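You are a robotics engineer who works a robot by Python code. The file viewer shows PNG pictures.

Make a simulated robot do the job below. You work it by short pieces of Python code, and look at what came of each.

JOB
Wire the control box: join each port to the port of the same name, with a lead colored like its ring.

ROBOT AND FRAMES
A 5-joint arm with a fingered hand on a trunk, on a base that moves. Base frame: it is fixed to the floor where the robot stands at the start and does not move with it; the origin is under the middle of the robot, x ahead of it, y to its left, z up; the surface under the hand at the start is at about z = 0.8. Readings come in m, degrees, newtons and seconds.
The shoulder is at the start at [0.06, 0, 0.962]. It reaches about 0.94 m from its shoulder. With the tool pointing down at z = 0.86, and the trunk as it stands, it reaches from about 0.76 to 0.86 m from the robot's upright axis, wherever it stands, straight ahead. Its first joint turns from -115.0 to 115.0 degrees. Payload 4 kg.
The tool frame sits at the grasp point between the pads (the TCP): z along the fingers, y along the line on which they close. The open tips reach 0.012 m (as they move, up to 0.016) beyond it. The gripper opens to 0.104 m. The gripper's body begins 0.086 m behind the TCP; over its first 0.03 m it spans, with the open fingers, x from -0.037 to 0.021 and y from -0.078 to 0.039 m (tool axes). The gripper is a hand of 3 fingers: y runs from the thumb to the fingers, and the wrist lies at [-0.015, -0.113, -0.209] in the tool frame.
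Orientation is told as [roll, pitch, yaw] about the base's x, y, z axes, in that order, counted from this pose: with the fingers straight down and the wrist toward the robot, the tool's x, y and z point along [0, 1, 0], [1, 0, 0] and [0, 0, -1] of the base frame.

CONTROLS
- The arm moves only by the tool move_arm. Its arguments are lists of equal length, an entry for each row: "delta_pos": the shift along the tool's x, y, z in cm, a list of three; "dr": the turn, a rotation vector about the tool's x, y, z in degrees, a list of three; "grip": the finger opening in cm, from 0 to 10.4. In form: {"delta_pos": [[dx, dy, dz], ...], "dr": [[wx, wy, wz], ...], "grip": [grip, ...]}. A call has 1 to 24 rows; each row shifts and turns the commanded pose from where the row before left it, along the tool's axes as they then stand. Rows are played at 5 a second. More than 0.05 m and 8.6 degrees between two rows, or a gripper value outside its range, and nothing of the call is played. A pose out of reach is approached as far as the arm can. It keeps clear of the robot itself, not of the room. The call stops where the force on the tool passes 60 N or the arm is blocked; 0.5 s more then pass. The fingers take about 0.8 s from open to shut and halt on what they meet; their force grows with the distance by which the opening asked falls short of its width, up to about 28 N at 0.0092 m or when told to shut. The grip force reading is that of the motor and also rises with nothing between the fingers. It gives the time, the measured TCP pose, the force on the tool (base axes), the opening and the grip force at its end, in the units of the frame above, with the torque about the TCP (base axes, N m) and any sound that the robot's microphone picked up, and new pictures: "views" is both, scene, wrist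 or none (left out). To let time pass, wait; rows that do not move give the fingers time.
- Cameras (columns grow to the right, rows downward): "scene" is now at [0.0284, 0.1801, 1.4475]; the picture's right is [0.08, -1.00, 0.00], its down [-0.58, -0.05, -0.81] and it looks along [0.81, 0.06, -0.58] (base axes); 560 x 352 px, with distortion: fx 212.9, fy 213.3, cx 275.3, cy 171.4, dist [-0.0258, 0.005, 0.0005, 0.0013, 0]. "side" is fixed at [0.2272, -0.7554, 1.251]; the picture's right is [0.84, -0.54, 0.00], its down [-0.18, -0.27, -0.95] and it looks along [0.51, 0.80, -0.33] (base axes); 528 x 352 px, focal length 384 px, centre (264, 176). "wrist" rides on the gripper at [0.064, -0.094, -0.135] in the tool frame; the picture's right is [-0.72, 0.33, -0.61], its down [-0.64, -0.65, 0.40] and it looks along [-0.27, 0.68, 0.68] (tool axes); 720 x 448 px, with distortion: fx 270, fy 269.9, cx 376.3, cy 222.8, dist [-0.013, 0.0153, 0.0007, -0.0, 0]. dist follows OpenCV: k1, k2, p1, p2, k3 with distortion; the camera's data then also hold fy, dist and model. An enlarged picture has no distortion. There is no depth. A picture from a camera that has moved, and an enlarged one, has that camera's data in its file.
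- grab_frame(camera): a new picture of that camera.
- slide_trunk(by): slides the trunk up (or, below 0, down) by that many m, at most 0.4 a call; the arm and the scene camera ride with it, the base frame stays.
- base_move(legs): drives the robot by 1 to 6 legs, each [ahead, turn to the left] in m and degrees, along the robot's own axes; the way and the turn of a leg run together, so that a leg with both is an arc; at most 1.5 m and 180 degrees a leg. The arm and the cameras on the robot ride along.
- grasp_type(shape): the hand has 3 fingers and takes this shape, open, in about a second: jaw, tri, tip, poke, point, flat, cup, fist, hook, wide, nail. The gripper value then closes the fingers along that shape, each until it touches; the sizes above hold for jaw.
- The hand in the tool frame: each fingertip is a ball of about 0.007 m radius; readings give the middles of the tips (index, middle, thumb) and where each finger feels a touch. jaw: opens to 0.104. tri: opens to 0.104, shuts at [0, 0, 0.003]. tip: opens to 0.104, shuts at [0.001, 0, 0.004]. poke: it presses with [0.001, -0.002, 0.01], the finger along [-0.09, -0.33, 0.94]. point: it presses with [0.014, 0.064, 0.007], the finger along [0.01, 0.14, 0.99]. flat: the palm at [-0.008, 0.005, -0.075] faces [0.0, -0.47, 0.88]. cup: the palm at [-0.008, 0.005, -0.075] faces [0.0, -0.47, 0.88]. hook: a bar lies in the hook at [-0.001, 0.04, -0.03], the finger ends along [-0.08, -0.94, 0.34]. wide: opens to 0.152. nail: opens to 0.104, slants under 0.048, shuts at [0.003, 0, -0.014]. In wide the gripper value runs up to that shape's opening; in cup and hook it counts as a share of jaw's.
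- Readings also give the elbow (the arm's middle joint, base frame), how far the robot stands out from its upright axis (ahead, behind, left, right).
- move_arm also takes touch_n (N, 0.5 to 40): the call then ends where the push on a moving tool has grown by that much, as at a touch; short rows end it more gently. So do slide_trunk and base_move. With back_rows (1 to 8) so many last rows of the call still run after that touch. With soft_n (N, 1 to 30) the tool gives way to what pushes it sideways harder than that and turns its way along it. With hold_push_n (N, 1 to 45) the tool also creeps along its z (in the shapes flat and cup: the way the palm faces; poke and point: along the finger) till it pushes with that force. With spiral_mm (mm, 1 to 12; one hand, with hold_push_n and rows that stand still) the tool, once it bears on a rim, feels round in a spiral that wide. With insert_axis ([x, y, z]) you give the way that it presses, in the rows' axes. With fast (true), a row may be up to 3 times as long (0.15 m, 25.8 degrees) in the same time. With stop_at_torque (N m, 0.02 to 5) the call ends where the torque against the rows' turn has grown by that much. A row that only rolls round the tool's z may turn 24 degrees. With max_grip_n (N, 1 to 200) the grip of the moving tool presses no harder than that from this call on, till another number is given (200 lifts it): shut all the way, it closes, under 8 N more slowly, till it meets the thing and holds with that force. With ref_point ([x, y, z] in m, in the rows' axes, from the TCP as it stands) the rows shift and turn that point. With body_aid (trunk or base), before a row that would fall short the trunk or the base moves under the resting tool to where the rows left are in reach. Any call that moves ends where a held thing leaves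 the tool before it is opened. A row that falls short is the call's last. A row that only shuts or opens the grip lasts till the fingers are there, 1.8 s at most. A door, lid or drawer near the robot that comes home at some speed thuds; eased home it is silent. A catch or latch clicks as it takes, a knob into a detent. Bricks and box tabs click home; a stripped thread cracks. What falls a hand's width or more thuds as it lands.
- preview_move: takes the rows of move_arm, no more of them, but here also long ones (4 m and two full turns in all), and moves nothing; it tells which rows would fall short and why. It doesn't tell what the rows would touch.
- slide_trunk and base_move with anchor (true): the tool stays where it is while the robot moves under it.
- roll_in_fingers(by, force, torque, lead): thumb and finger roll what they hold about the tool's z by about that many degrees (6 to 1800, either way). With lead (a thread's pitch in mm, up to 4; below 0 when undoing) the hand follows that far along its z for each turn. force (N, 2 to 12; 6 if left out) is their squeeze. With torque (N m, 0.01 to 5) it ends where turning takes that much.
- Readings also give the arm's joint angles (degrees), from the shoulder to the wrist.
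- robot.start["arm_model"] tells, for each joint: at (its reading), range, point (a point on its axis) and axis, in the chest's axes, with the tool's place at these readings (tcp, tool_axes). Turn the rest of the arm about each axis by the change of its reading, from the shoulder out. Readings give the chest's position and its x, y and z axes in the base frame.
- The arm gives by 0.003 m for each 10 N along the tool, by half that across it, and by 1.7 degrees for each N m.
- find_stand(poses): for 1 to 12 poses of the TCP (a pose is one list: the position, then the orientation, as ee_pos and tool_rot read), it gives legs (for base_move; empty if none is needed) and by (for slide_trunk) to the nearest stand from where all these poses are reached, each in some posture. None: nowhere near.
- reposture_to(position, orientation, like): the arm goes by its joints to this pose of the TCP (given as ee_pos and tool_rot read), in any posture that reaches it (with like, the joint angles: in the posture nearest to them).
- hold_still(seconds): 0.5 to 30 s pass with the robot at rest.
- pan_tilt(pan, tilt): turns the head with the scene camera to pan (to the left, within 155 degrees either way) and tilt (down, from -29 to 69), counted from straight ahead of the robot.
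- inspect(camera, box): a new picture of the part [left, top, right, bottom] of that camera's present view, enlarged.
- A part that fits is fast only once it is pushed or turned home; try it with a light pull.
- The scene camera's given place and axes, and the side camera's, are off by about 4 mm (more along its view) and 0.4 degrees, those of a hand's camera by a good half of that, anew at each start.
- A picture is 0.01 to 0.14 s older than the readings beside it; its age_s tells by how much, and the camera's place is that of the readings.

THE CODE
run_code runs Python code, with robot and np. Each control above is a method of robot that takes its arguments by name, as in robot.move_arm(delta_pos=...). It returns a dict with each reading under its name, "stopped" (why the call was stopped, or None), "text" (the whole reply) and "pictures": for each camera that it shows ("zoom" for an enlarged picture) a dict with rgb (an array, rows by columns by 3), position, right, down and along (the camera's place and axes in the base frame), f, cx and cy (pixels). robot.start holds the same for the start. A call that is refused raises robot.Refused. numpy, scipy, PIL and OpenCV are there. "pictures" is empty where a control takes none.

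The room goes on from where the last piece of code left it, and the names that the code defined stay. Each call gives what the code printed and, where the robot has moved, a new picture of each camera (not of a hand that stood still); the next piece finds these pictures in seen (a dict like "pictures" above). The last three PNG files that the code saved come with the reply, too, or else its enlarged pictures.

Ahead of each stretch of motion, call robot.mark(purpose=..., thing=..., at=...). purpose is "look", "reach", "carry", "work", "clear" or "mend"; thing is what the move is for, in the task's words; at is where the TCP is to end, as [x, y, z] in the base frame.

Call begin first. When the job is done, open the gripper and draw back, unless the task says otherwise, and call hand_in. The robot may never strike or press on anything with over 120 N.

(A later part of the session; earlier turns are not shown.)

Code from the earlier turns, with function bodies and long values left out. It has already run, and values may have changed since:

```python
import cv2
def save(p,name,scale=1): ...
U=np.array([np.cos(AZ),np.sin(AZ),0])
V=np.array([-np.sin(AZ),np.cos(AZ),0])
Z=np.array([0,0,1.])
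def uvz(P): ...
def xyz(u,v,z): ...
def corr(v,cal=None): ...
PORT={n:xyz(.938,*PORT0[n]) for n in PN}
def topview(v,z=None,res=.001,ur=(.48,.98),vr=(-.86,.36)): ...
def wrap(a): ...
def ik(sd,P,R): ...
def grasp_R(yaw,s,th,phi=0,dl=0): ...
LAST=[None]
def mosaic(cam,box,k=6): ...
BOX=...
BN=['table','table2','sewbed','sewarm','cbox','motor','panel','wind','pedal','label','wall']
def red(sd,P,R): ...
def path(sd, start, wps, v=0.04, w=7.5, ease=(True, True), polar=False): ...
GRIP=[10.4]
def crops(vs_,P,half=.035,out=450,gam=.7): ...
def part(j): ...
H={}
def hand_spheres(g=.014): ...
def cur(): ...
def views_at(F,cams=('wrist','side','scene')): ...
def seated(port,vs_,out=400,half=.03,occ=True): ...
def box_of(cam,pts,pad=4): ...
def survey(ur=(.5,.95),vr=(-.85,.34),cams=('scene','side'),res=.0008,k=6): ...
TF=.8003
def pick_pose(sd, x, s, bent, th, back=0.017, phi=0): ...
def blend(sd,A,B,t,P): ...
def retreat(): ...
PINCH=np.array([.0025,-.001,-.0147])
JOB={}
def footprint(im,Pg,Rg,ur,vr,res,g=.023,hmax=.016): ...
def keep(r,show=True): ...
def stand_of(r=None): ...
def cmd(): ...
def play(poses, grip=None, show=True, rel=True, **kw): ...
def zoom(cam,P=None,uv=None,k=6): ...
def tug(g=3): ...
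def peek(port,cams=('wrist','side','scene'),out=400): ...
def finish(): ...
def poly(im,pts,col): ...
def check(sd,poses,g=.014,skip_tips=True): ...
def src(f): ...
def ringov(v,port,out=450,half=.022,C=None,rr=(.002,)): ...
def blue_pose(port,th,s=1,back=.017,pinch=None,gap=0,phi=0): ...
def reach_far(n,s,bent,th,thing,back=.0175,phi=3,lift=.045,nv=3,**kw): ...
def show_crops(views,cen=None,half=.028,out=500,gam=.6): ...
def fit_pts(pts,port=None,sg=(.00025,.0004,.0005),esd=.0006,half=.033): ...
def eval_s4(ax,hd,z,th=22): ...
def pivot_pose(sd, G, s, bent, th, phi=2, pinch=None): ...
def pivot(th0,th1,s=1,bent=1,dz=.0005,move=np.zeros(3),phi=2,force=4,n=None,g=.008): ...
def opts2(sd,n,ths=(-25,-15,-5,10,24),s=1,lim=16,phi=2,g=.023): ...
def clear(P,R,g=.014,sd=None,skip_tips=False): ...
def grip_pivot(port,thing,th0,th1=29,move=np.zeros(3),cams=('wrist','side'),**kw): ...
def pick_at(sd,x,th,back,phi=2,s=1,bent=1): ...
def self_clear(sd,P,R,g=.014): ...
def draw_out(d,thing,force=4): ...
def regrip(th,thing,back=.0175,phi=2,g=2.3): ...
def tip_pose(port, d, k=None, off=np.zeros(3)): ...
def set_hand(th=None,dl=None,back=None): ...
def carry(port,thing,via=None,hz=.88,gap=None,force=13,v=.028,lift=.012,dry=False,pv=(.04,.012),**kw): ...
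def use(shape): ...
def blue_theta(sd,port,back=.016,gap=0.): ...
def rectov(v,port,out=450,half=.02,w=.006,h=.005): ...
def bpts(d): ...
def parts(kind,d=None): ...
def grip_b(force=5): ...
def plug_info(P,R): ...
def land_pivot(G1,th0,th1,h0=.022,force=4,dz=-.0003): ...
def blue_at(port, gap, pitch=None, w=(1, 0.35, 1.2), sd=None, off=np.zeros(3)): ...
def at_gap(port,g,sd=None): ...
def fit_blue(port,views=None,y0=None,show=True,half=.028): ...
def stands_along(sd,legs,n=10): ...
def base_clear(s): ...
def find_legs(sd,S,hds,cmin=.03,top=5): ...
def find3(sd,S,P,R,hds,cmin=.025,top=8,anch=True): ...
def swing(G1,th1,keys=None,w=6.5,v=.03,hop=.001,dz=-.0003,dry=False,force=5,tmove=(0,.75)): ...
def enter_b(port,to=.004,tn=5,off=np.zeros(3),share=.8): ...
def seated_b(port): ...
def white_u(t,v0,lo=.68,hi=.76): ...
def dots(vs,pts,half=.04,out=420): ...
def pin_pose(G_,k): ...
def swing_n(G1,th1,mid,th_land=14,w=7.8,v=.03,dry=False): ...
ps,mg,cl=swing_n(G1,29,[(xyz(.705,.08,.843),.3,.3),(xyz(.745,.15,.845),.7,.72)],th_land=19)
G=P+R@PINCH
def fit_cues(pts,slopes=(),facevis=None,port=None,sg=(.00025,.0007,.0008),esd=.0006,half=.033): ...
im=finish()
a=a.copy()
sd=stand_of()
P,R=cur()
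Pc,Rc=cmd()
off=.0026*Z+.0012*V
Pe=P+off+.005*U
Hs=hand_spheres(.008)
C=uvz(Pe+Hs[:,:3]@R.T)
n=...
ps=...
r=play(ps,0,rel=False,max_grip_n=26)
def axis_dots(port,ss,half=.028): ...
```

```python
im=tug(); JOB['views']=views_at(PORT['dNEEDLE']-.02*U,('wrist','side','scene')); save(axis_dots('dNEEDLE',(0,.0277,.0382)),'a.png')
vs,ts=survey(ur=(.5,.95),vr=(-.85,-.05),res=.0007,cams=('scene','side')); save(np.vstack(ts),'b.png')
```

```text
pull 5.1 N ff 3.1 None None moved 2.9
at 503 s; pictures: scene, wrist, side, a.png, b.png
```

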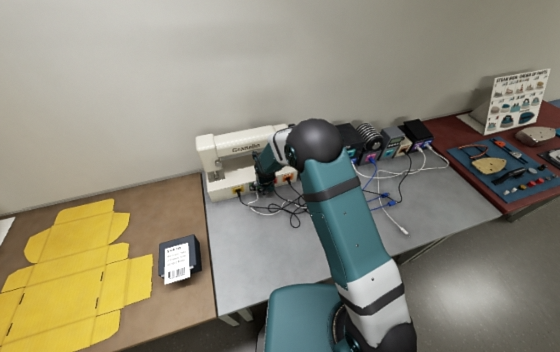

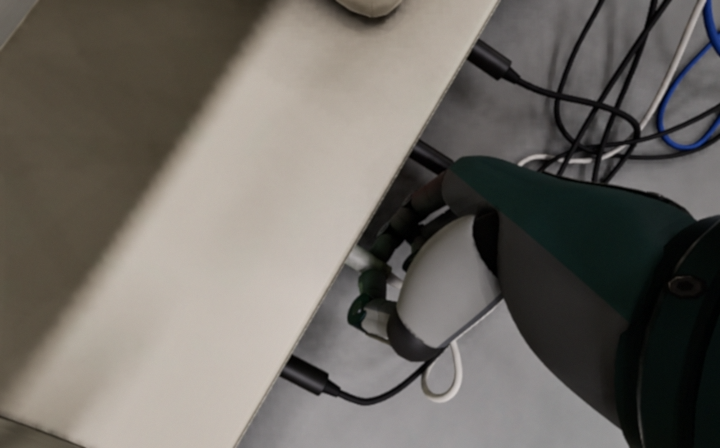

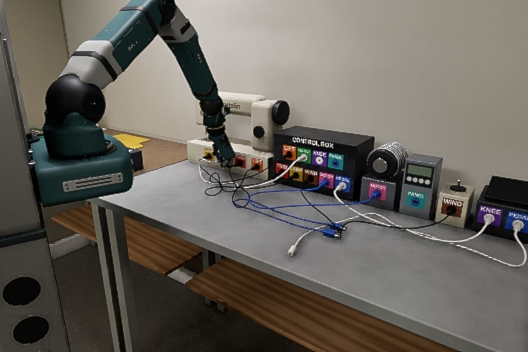

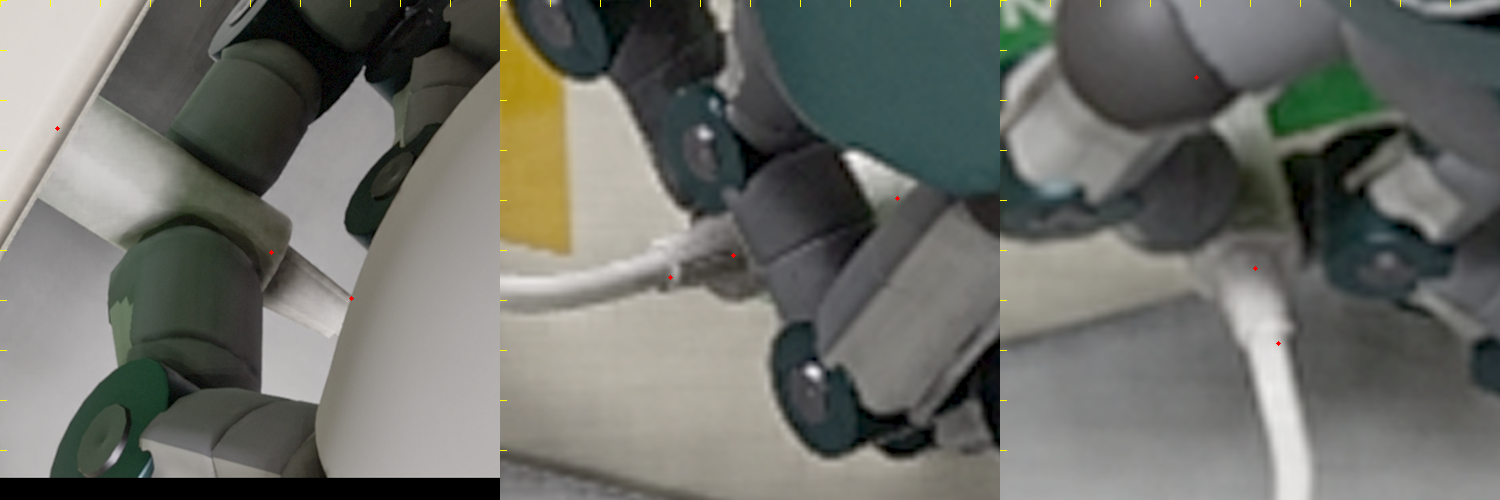

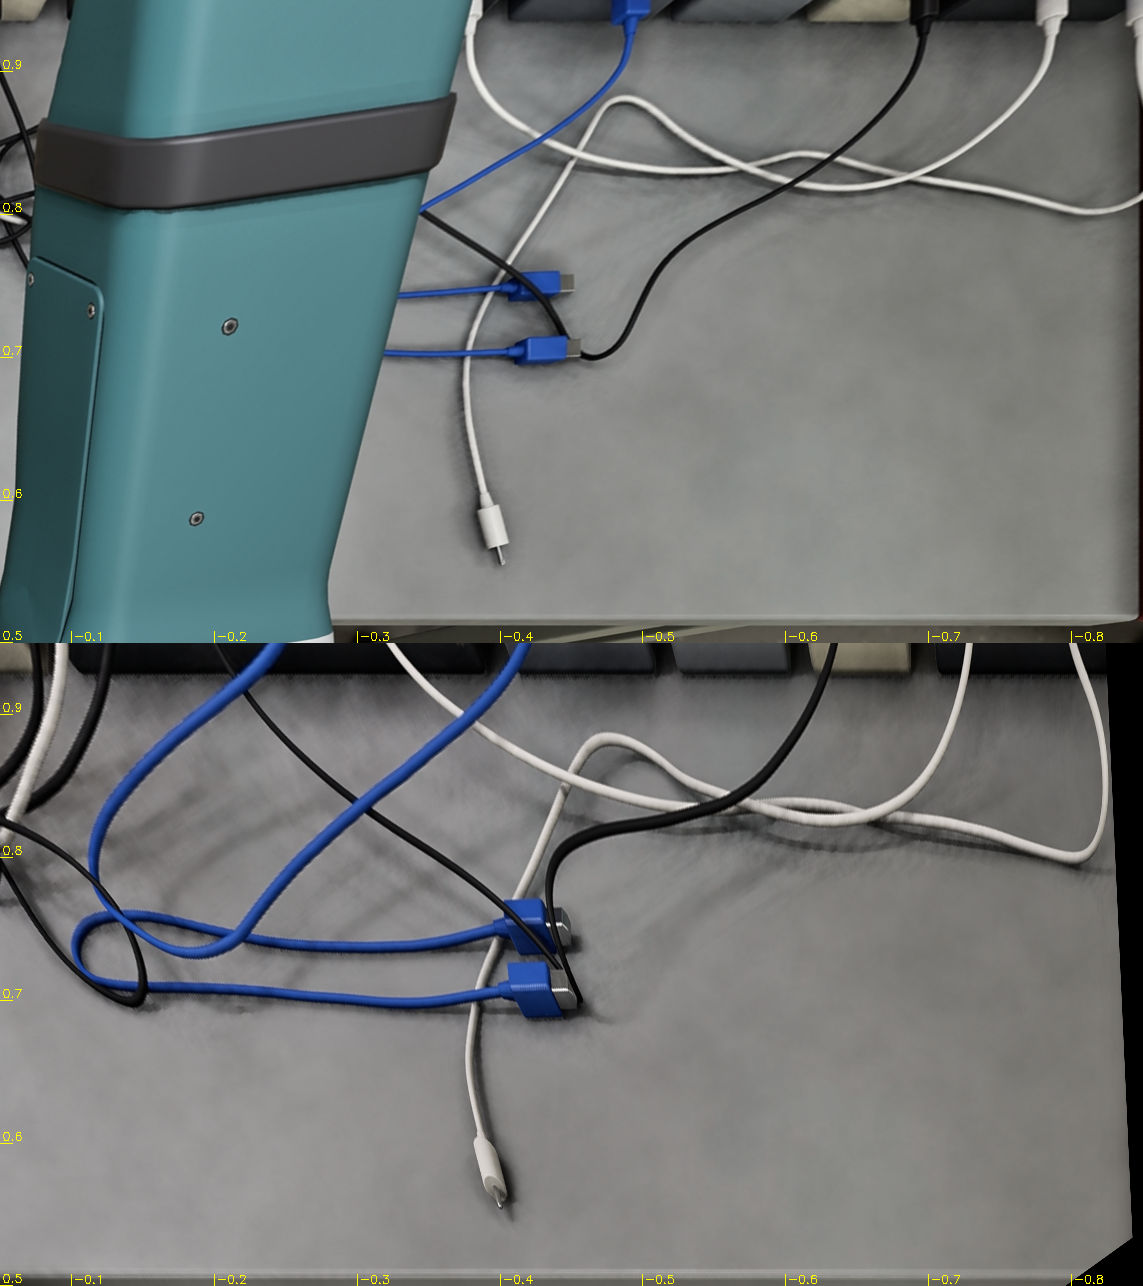

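```python
ur=(.67,.81); vr=(-.50,-.28); res=.0002
pts=[xyz(u,v,z) for u in ur for v in vr for z in (.8,.83)]
vs=[corr(mosaic(c,box_of(c,pts),6)) for c in ('scene','side')]
ts=[topview(v,TF,res,ur,vr) for v in vs]
def blue_u(t,v0,lo,hi):
    col=int((vr[1]-v0)/res); r0,r1=int((ur[1]-hi)/res),int((ur[1]-lo)/res); x=t[r0:r1,col-2:col+3].astype(float).mean(1); p=(x[:,2]-x[:,0])/(x.sum(1)+30); p=p-np.median(p); m=np.where(p>p.max()*.4)[0]
    return ur[1]-(r0+(m[0]+m[-1])/2)*res,(m[-1]-m[0])*res
for lo,hi in ((.69,.725),(.73,.77)):
  for v0 in (-.335,-.35,-.36,-.37,-.38,-.39):
    u1,w1=blue_u(ts[0],v0,lo,hi); h=.004
    for _ in range(3):
        dv=h*((v0+.786)/.45-(v0-.198)/.79); u2,w2=blue_u(ts[1],v0+dv,lo,hi); k=[(u1-uvz(v.c)[0])/(uvz(v.c)[2]-TF) for v in vs]; h=(u2-u1)/(k[1]-k[0])
    print(round(v0+h*.7,3),'w',round(w1*1e3,1),round(w2*1e3,1),'h mm %.1f u %.4f'%(h*1e3,u1-k[0]*h))
save(np.vstack(ts),'a.png')
```

```text
-0.333 w 4.4 7.6 h mm 3.1 u 0.7044
-0.347 w 4.4 7.6 h mm 3.9 u 0.7037
-0.357 w 4.6 7.8 h mm 4.6 u 0.7033
-0.366 w 4.6 7.8 h mm 5.5 u 0.7031
-0.375 w 5.2 7.8 h mm 6.5 u 0.7030
-0.385 w 4.6 8.2 h mm 6.8 u 0.7034
-0.333 w 4.0 7.6 h mm 2.7 u 0.7454
-0.348 w 4.4 8.2 h mm 3.1 u 0.7462
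-0.357 w 4.6 8.6 h mm 3.8 u 0.7464
-0.367 w 4.6 8.4 h mm 4.5 u 0.7468
-0.376 w 4.6 8.4 h mm 5.4 u 0.7474
-0.385 w 5.0 8.0 h mm 6.6 u 0.7477
at 503 s; pictures: a.png
```

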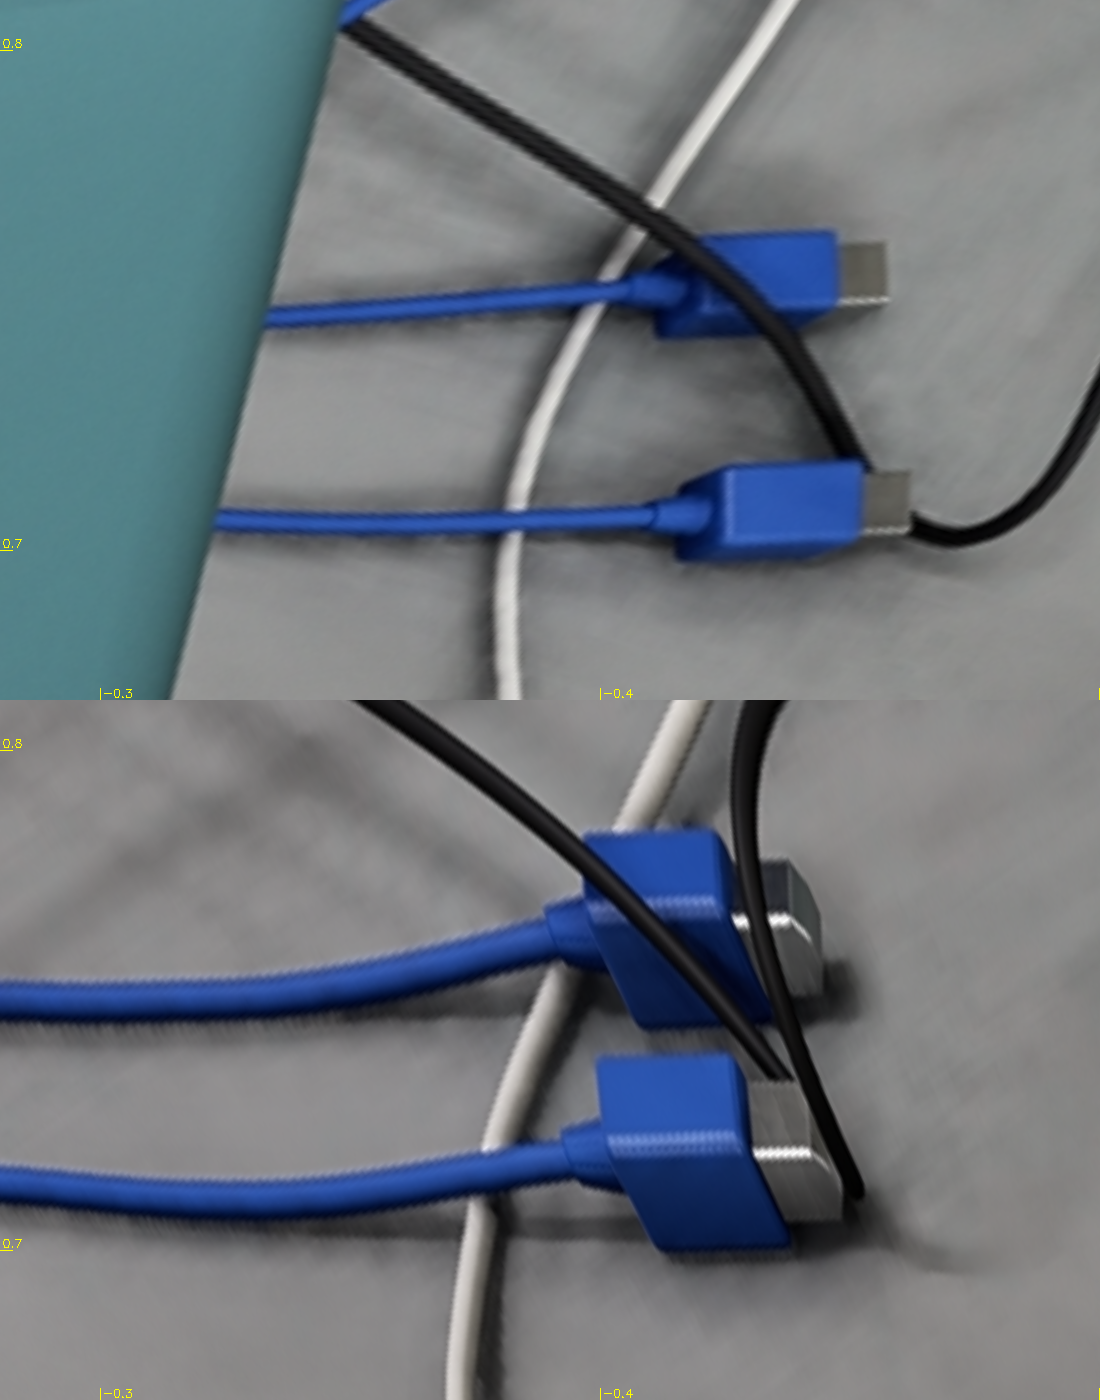

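```python
sd=stand_of(); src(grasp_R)
xa=[.7038,-.401,-90]; xb=[.7474,-.376,-87]
im=ts[0].copy()
for x in (xa,xb):
    for th in (15,22,28,32):
        o=pick_pose(sd,x,-1,1,th,0,2); print(x,th,'dl %.0f'%o[2],red(sd,*o[:2])[3:].round(),ik(sd,*o[:2])['q'].round(),round(ik(sd,*o[:2])['mg']),clear(*o[:2],.016,sd,True))
    o=pick_pose(sd,x,-1,1,28,0,2); im=footprint(im,*o[:2],ur,vr,res,.016,hmax=.02)
for uv in ((.60,-.338),(.62,-.27)):
    for th in (20,28):
        o=pivot_pose(sd,xyz(*uv,.809),1,-1,th,2); print(uv,th,'cord yaw %.0f'%wrap(o[2]+180),red(sd,*o[:2])[3:].round(),round(ik(sd,*o[:2])['mg']))
save(im,'a.png')
```

```text
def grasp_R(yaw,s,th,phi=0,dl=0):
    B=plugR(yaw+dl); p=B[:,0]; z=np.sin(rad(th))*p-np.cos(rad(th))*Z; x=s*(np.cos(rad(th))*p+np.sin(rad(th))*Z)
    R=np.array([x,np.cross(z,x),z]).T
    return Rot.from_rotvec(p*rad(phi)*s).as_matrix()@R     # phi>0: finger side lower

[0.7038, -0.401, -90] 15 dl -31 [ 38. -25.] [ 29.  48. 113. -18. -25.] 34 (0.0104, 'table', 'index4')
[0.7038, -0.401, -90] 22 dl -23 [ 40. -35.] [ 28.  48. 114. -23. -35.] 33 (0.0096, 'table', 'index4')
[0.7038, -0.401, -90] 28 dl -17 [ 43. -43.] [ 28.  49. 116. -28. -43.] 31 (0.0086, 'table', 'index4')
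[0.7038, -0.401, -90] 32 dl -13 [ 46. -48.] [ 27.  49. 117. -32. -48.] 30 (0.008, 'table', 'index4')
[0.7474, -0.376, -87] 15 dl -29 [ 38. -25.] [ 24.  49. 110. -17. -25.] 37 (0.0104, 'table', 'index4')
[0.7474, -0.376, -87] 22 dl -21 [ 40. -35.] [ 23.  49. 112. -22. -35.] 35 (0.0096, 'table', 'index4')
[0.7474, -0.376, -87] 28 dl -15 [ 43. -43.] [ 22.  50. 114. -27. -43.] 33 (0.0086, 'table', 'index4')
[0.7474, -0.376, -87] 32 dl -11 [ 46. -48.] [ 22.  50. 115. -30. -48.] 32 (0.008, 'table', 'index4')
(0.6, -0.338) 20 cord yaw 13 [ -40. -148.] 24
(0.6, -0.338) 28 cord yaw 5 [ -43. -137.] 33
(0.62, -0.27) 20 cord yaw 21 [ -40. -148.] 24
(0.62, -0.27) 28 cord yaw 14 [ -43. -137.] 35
at 503 s; pictures: a.png
```

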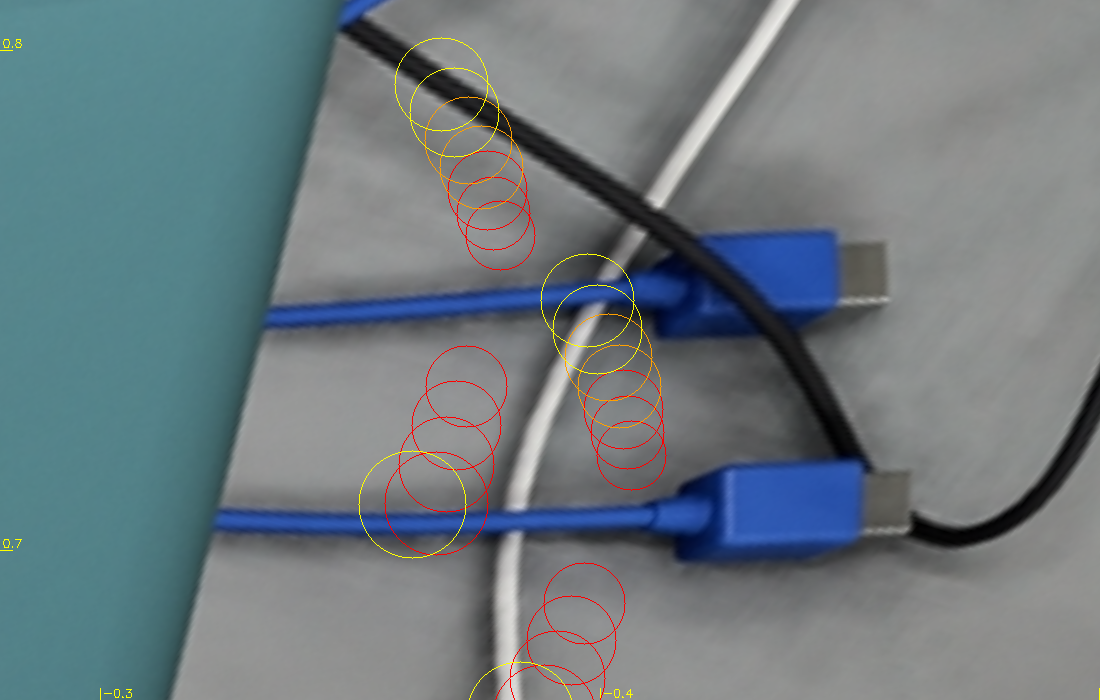

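```python
sd=stand_of(); P,R=cur(); Pg,Rg,dl=pick_pose(sd,[.7038,-.4015,-90],-1,1,28,0,2); w=retreat(); top=(Pg+.045*Z,Rg)
ps=path(sd,(P,R),w+[blend(sd,w[-1],top,.3,xyz(.79,.0,.905)),blend(sd,w[-1],top,.72,xyz(.72,-.27,.895)),top,(Pg+.012*Z,Rg)],w=8.2); mg,cl=check(sd,ps,.023); print(clear(P,R,.023,sd,True)); assert mg>1 and cl>0
robot.mark(purpose='reach',thing='near end of the spare blue lead, which lies across the white KNEE cord',at=Pg.round(3).tolist())
n=len(ps); r=play([(P-.0003*U,R)]*2+ps,[2.1]*8+list(np.linspace(2.1,1.5,n-6)),max_grip_n=200)
G=Pg+Rg@PINCH; vs=views_at(G+.005*Z,('wrist','side','scene'))
save(dots(vs,[xyz(.7038,-.4015,TF+.008),xyz(.7034,-.385,TF+.0068)],half=.04),'a.png')
save(seated('dNEEDLE',views_at(PORT['dNEEDLE']-.015*U,('side','scene')),out=300),'b.png')
```

```text
rows 21 margin 10 clear (-0.0008, 'dTRIM', 'index6') at row 0 body 0.138 end q [ 28.  47. 116. -27. -43.]
(0.0038, 'dNEEDLE', 'middle3')
Traceback (most recent call last):
  File "code258", line 2, in <module>
    ps=path(sd,(P,R),w+[blend(sd,w[-1],top,.3,xyz(.79,.0,.905)),blend(sd,w[-1],top,.72,xyz(.72,-.27,.895)),top,(Pg+.012*Z,Rg)],w=8.2); mg,cl=check(sd,ps,.023); print(clear(P,R,.023,sd,True)); assert mg>1 and cl>0
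                                                                                                                                                                                                       ^^^^^^^^^^^^^
AssertionError
at 503 s; pictures: none, as the robot has not moved
```

```python
w=[(P-.010*R[:,2]-.009*U+.002*Z,R),(P-.026*R[:,2]-.034*U+.012*Z,R)]
ps=path(sd,(P,R),w+[blend(sd,w[-1],top,.3,xyz(.79,.0,.905)),blend(sd,w[-1],top,.72,xyz(.72,-.27,.895)),top,(Pg+.012*Z,Rg)],w=8.2); ps=[(P-.004*R[:,2]-.0035*U+.0006*Z,R)]+ps; mg,cl=check(sd,ps,.018); print(clear(P,R,.018,sd,True)); assert mg>1 and cl>0.001
robot.mark(purpose='reach',thing='near end of the spare blue lead, which lies across the white KNEE cord',at=Pg.round(3).tolist())
n=len(ps); r=play([(P-.0003*U,R)]*2+ps,[1.8]*8+list(np.linspace(1.8,1.5,n-6)),max_grip_n=200)
G=Pg+Rg@PINCH; vs=views_at(G+.005*Z,('wrist','side','scene'))
save(dots(vs,[xyz(.7038,-.4015,TF+.008),xyz(.7034,-.385,TF+.0068)],half=.04),'a.png')
save(seated('dNEEDLE',views_at(PORT['dNEEDLE']-.015*U,('side','scene')),out=300),'b.png')
```

```text
rows 22 margin 10 clear (0.0037, 'dTRIM', 'index6') at row 1 body 0.138 end q [ 28.  47. 116. -27. -43.]
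(0.0038, 'dNEEDLE', 'middle3')
t 509.1 stop:  | uvz [ 0.7016 -0.4108  0.8093] F [ 0.5 -0.1  0.4] w 0.0157 ff 0.1 q [28, 47, 116, -26, -43] {}
at 509 s; pictures: scene, wrist, side, a.png, b.png
```

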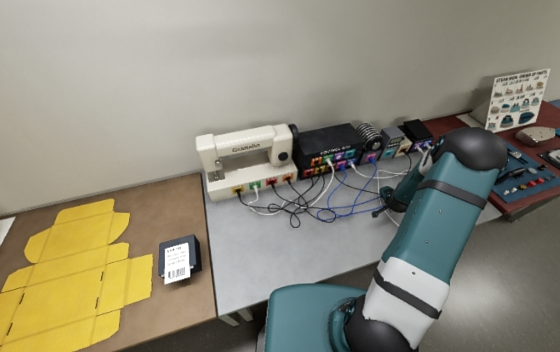

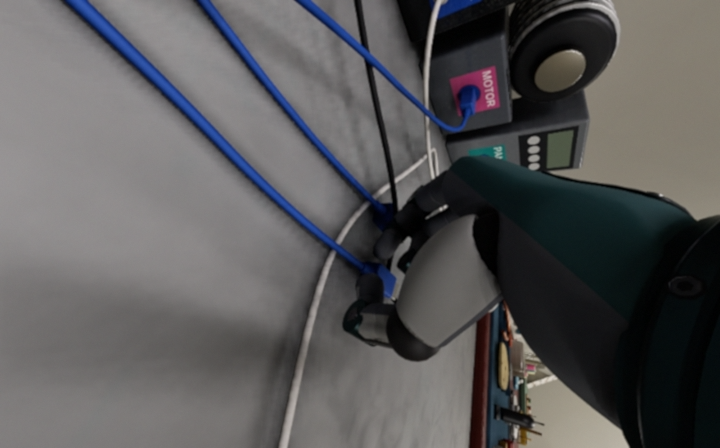

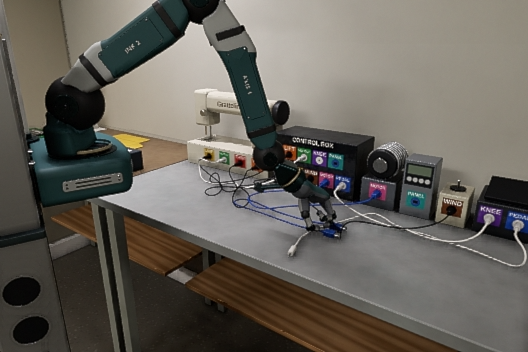

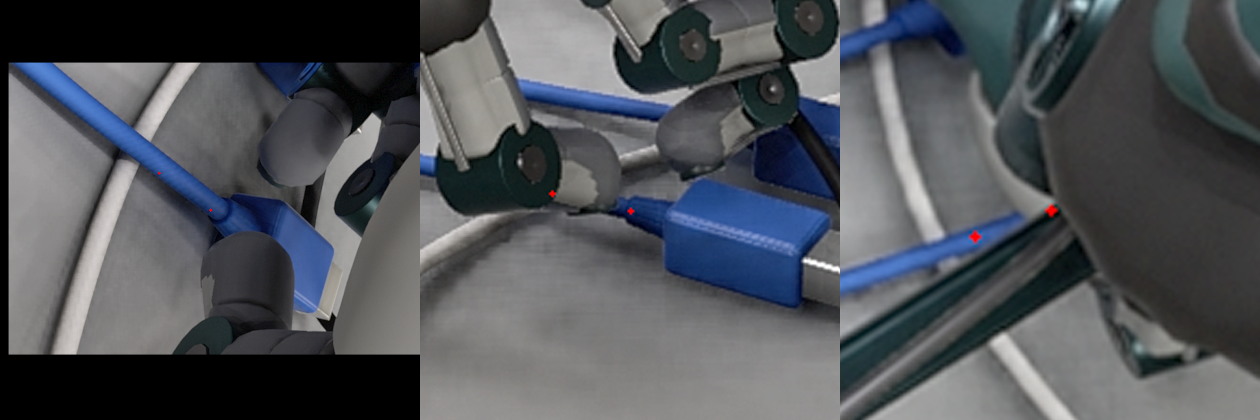

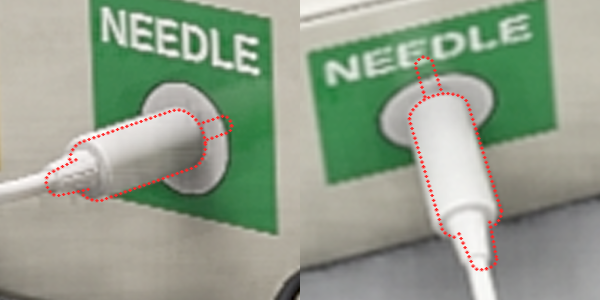

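```python
def cord_grip(x,s,bent,th,phi=2,force=9):
    sd=stand_of(); Pg,Rg,dl=pick_pose(sd,x,s,bent,th,0,phi); P,R=cur()
    ps=[(Pg+h*1e-3*Z+(P-Pg)*[1,1,0]*k,Rg) for h,k in ((8,.4),(4.5,0),(2,0),(0,0),(-1.5,0),(-3,0),(-4.5,0))]
    r=play(ps,None,show=False,touch_n=2.5); P,R=cur(); print('down:',(r['stopped'] or 'no touch')[:20],(P+np.array(r['fingertips'])@R.T)[[0,2],2].round(4),r.get('touch'),(uvz(P-Pg)*1e3).round(1))
    r=keep(robot.move_arm(delta_pos=[[0,0,0]],dr=[[0,0,0]],grip=[0],max_grip_n=force,hold_push_n=3,insert_axis=(R.T@-Z).round(4).tolist())); GRIP[0]=0; print(r['fingertips'])
    P,R=cur(); G=P+R@PINCH
    return np.hstack([crops([corr(zoom('side',G,k=6))],G,half=.03,out=500,gam=.7),crops([corr(zoom('wrist',G,k=5))],G,half=.025,out=500,gam=.6)])
save(cord_grip([.7036,-.3992,-90],-1,1,28),'a.png')
```

```text
down: stopped in row 3: th [0.8146 0.8187] None [ 0.6 -0.4  8.8]
t 511.5 stop:  | uvz [ 0.7019 -0.4076  0.8046] F [ 1.   0.6 -0.5] w 0.0 ff 9.2 q [27, 47, 116, -27, -43] {}
[[0.0035, 0.0021, -0.0147], [-0.0092, -0.0039, -0.0513], [0.003, -0.0088, -0.0154]]
at 512 s; pictures: scene, wrist, side, a.png
```

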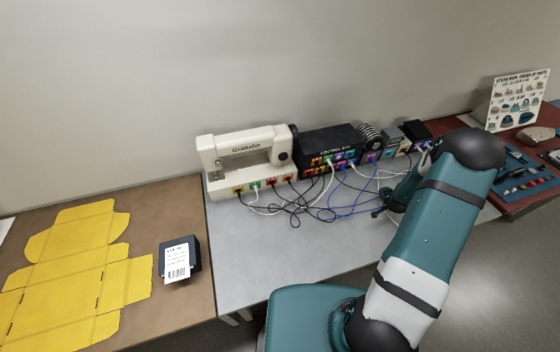

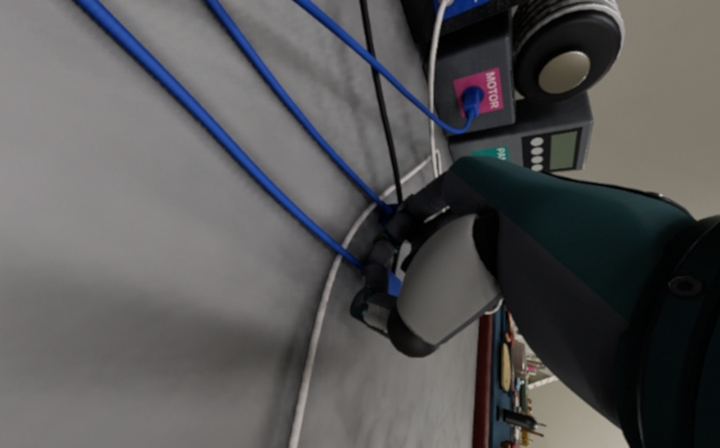

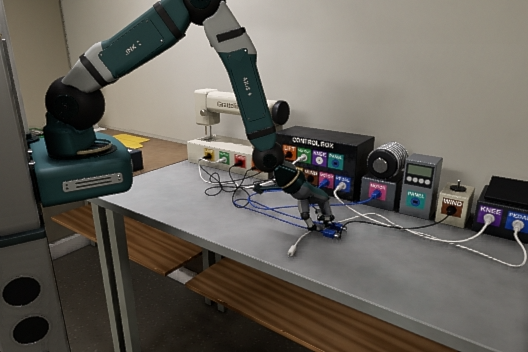

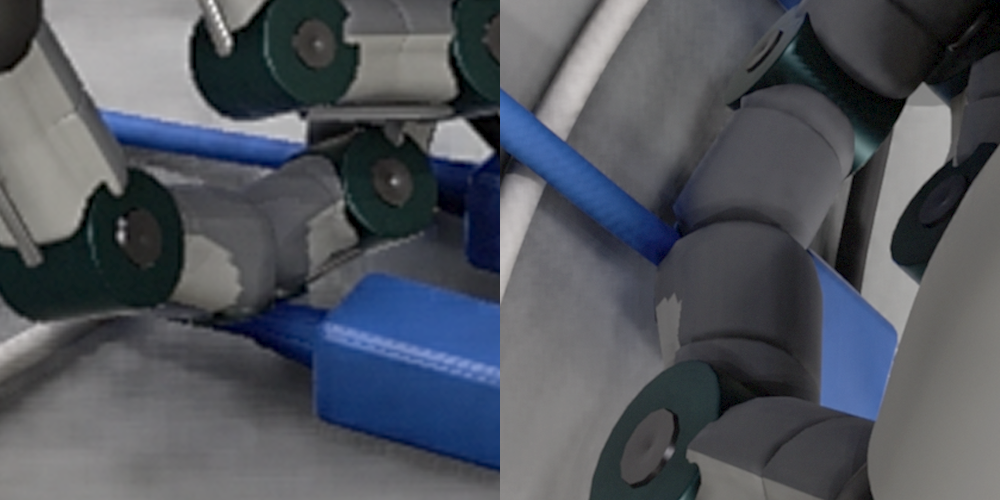

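```python
robot.mark(purpose='mend',thing='nails shut above the blue cord: reopen and go down to it',at=Pg.round(3).tolist())
sd=stand_of(); Pg,Rg,dl=pick_pose(sd,[.7036,-.3992,-90],-1,1,28,0,2); P,R=cur()
play([(P,R)],1.5,show=False,max_grip_n=200)
r=play([(Pg+h*1e-3*Z,Rg) for h in (7,5,3,1.3,0,-1.5,-3,-4.5)],1.5,show=False,touch_n=3); P,R=cur(); print('down:',(r['stopped'] or 'no touch')[:20],(P+np.array(r['fingertips'])@R.T)[[0,2],2].round(4),r.get('touch'),(uvz(P-Pg)*1e3).round(1),r['force'])
G=P+R@PINCH
save(np.hstack([crops([corr(zoom('side',G,k=6))],G,half=.05,out=600,gam=.7),crops([corr(zoom('wrist',G,k=4))],G,half=.035,out=600,gam=.6)]),'a.png')
```

```text
down: stopped in row 6: th [0.808  0.8106] None [ 0.7 -0.4  1.3] [-0.8, -0.4, 0.8]
at 514 s; pictures: scene, wrist, side, a.png
```

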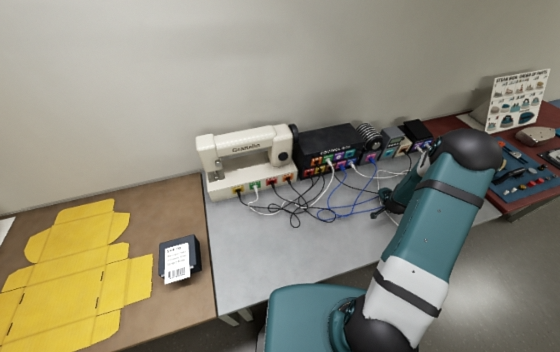

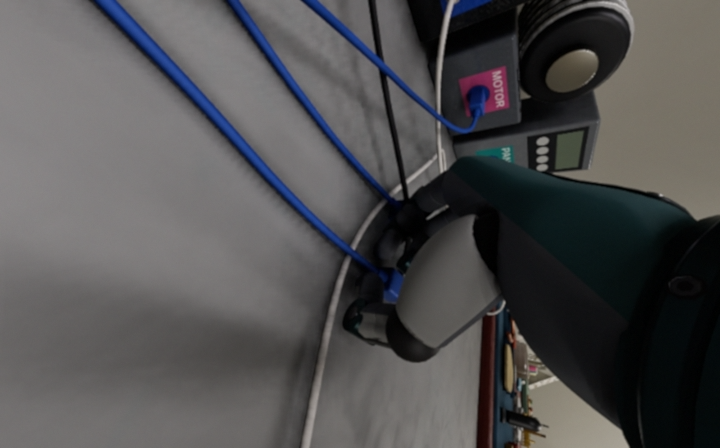

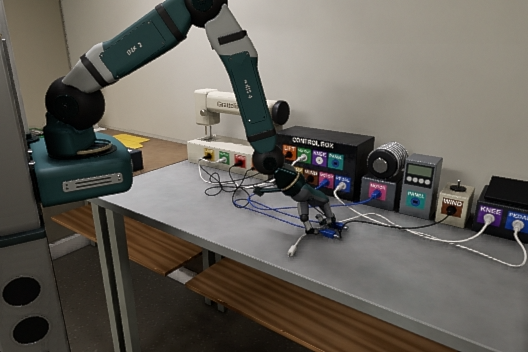

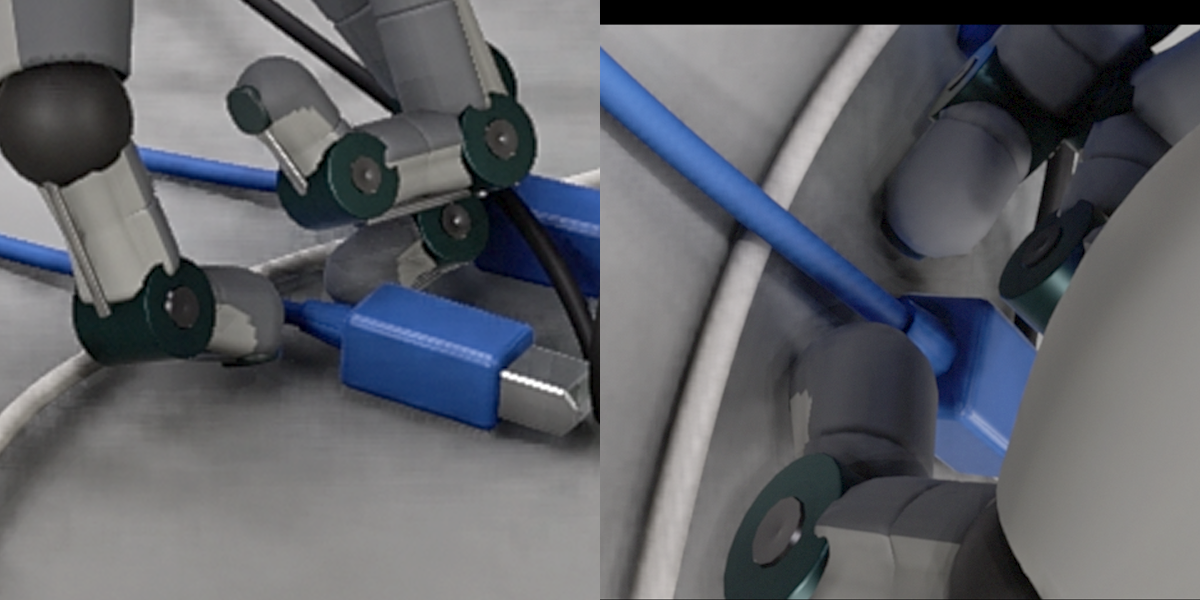

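```python
P,R=cur()
r=keep(robot.move_arm(delta_pos=[[0,0,0]],dr=[[0,0,0]],grip=[0],max_grip_n=9,hold_push_n=3,insert_axis=(R.T@-Z).round(4).tolist())); GRIP[0]=0; print(r['fingertips'])
P,R=cur(); G=P+R@PINCH
save(np.hstack([crops([corr(zoom('side',G,k=6))],G,half=.04,out=500,gam=.7),crops([corr(zoom('wrist',G,k=5))],G,half=.025,out=500,gam=.6)]),'a.png')
k0=red(sd,P,R)[3:]; kE=red(sd,*pivot_pose(sd,xyz(.578,-.32,.809),1,-1,20,2)[:2])[3:]; kk=lambda a,b:np.array([k0[0]+(kE[0]-k0[0])*a,k0[1]+(kE[1]-k0[1])*b])
wp=[pin_pose(G+.009*Z+.006*V,k0),pin_pose(xyz(.692,-.362,.838),kk(.2,.2)),pin_pose(xyz(.655,-.322,.846),kk(.55,.58)),pin_pose(xyz(.608,-.316,.83),kk(.9,.92)),pin_pose(xyz(.578,-.32,.8125),kE)]
psA=path(sd,(P,R),wp,v=.025,w=7.8); check(sd,psA,.004)
```

```text
t 516.5 stop:  | uvz [ 0.7029 -0.4084  0.7973] F [ 0.7 -1.4  5.9] w 0.0004 ff 5.3 q [27, 49, 116, -28, -43] {'touch': [[0.004, 0.0051, -0.0089], None, [0.0005, -0.0049, -0.0128]]}
[[0.0038, 0.0046, -0.0146], [-0.0081, -0.0034, -0.0579], [0.0029, -0.0095, -0.0162]]
rows 20 margin 24 clear (0.0135, 'table', 'middle3') at row 19 body 0.162 end q [  31.   59.   89.   72. -148.]
at 516 s; pictures: scene, wrist, side, a.png
```

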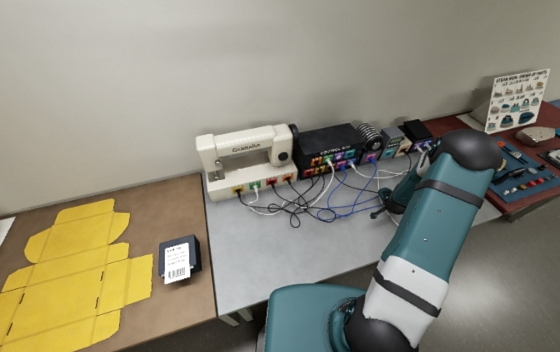

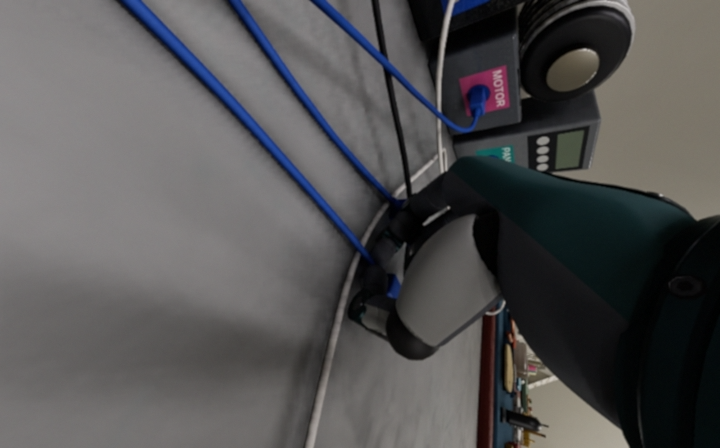

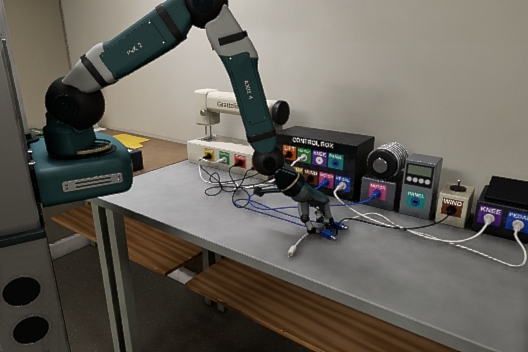

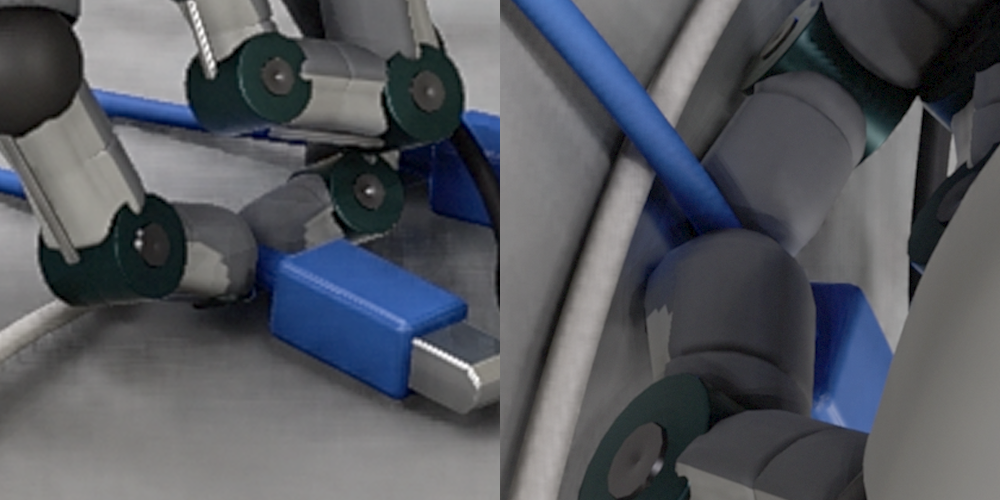

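```python
robot.mark(purpose='carry',thing='near blue plug, off the white KNEE cord to clear table',at=psA[-1][0].round(3).tolist())
r=play(psA,0,max_grip_n=12); print(r['fingertips'])
P,R=cur(); G=P+R@PINCH
vs,ts2=survey(ur=(.52,.85),vr=(-.55,-.1),res=.0006,cams=('scene','side')); save(np.hstack(ts2),'b.png')
save(np.hstack([crops([corr(zoom('side',G+.02*U,k=5))],G+.02*U,half=.06,out=500,gam=.7)]),'a.png')
```

```text
t 521.1 stop:  | uvz [ 0.5752 -0.3208  0.798 ] F [-0.2  0.3  1.2] w 0.0002 ff 11.6 q [31, 59, 89, 72, -148] {'touch': [[0.0017, 0.0018, -0.0135], None, [0.0013, -0.0038, -0.0133]]}
[[0.0048, 0.0044, -0.0136], [-0.0078, -0.0024, -0.0569], [0.0033, -0.0087, -0.0161]]
at 521 s; pictures: scene, wrist, side, b.png, a.png
```

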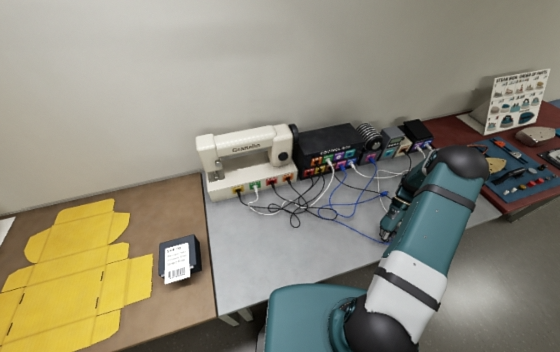

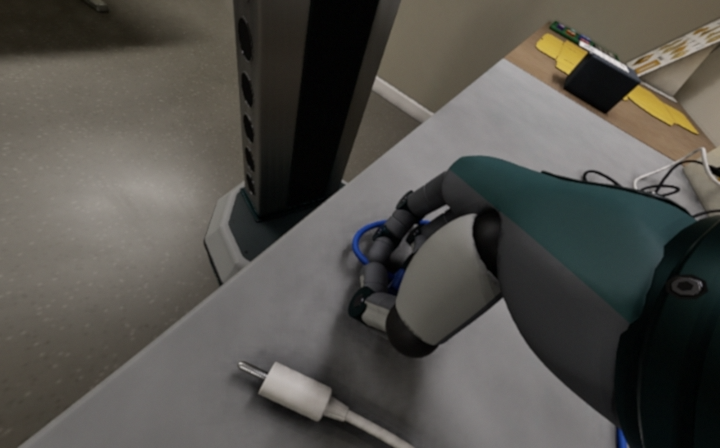

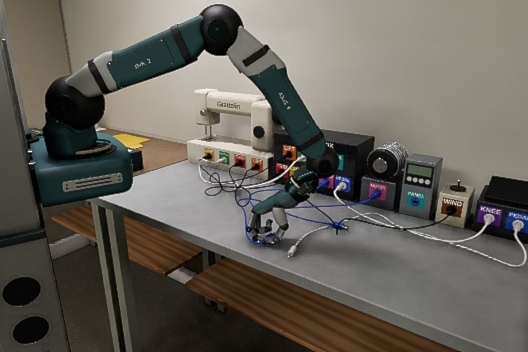

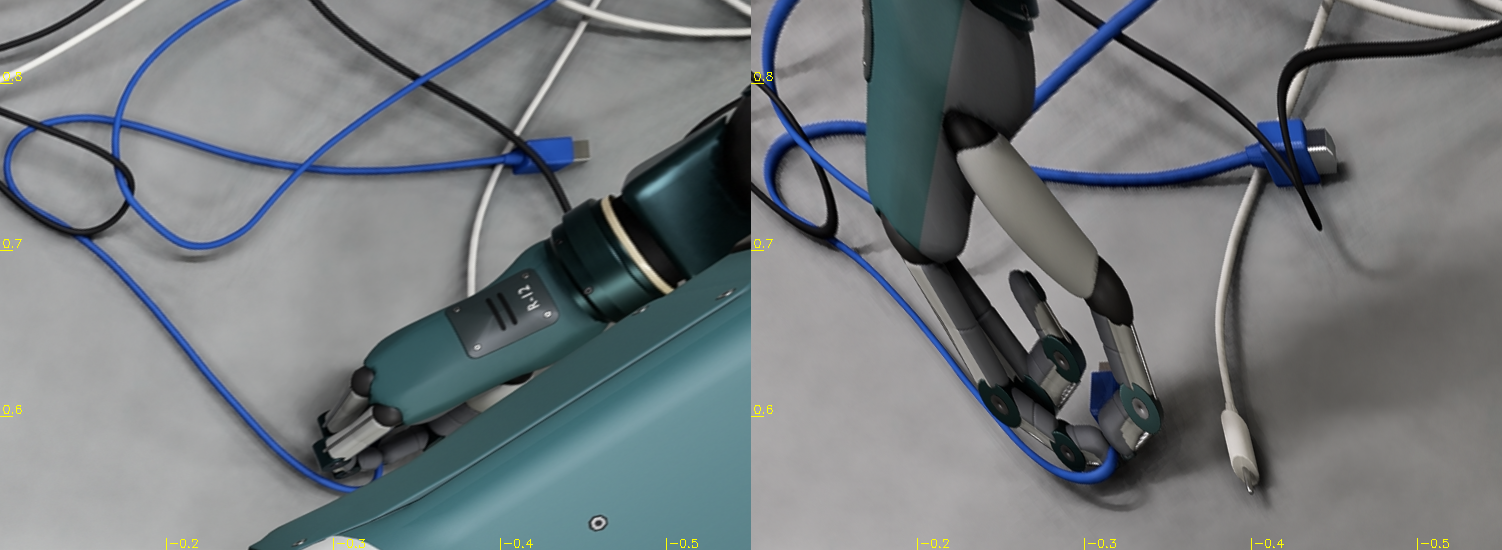

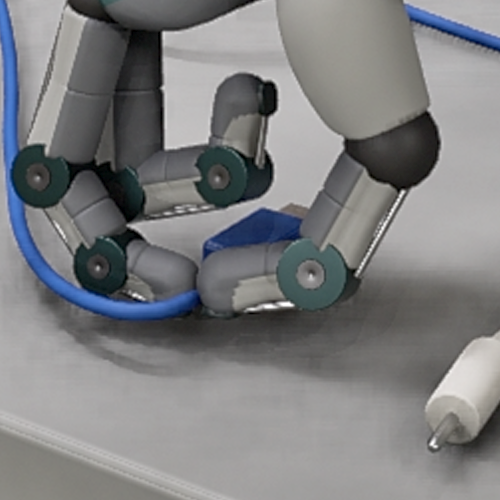

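```python
sd=stand_of(); P,R=cur(); Pg,Rg,dl=pick_pose(sd,[.7476,-.376,-87],-1,1,27,0,2); top=(Pg+.04*Z-.006*U,Rg); a=(P+.03*Z,R)
ps=path(sd,(P,R),[(P+.012*Z,R),a,blend(sd,a,top,.5,xyz(.665,-.345,.875)),top,(Pg+.012*Z,Rg)],w=8.2); mg,cl=check(sd,ps,.016); assert mg>1 and cl>0
robot.mark(purpose='clear',thing='let go of the near blue cord',at=a[0].round(3).tolist())
r=play([(P-.002*Z,R),(P-.0025*Z,R),(P-.002*Z,R)],[0,1.0,1.6],show=False,max_grip_n=200)
robot.mark(purpose='reach',thing='far end of the spare blue lead, which lies across the white KNEE cord',at=Pg.round(3).tolist())
r=play(ps,[1.6]*(len(ps)-4)+[1.5]*4)
G=Pg+Rg@PINCH; vs=views_at(G+.005*Z,('wrist','side'))
c=xyz(.61,-.315,.808)
save(np.hstack([dots(vs,[xyz(.7476,-.376,TF+.0054),xyz(.7464,-.357,TF+.0038)],half=.04),crops([corr(zoom('side',c,k=5))],c,half=.06,out=420)]),'a.png')
```

```text
rows 20 margin 24 clear (0.0208, 'table', 'index4') at row 19 body 0.167 end q [ 23.  48. 114. -25. -42.]
t 527.4 stop:  | uvz [ 0.7451 -0.3841  0.8089] F [-0.9  0.6  0. ] w 0.0156 ff 0.1 q [22, 47, 114, -25, -42] {}
at 527 s; pictures: scene, wrist, side, a.png
```

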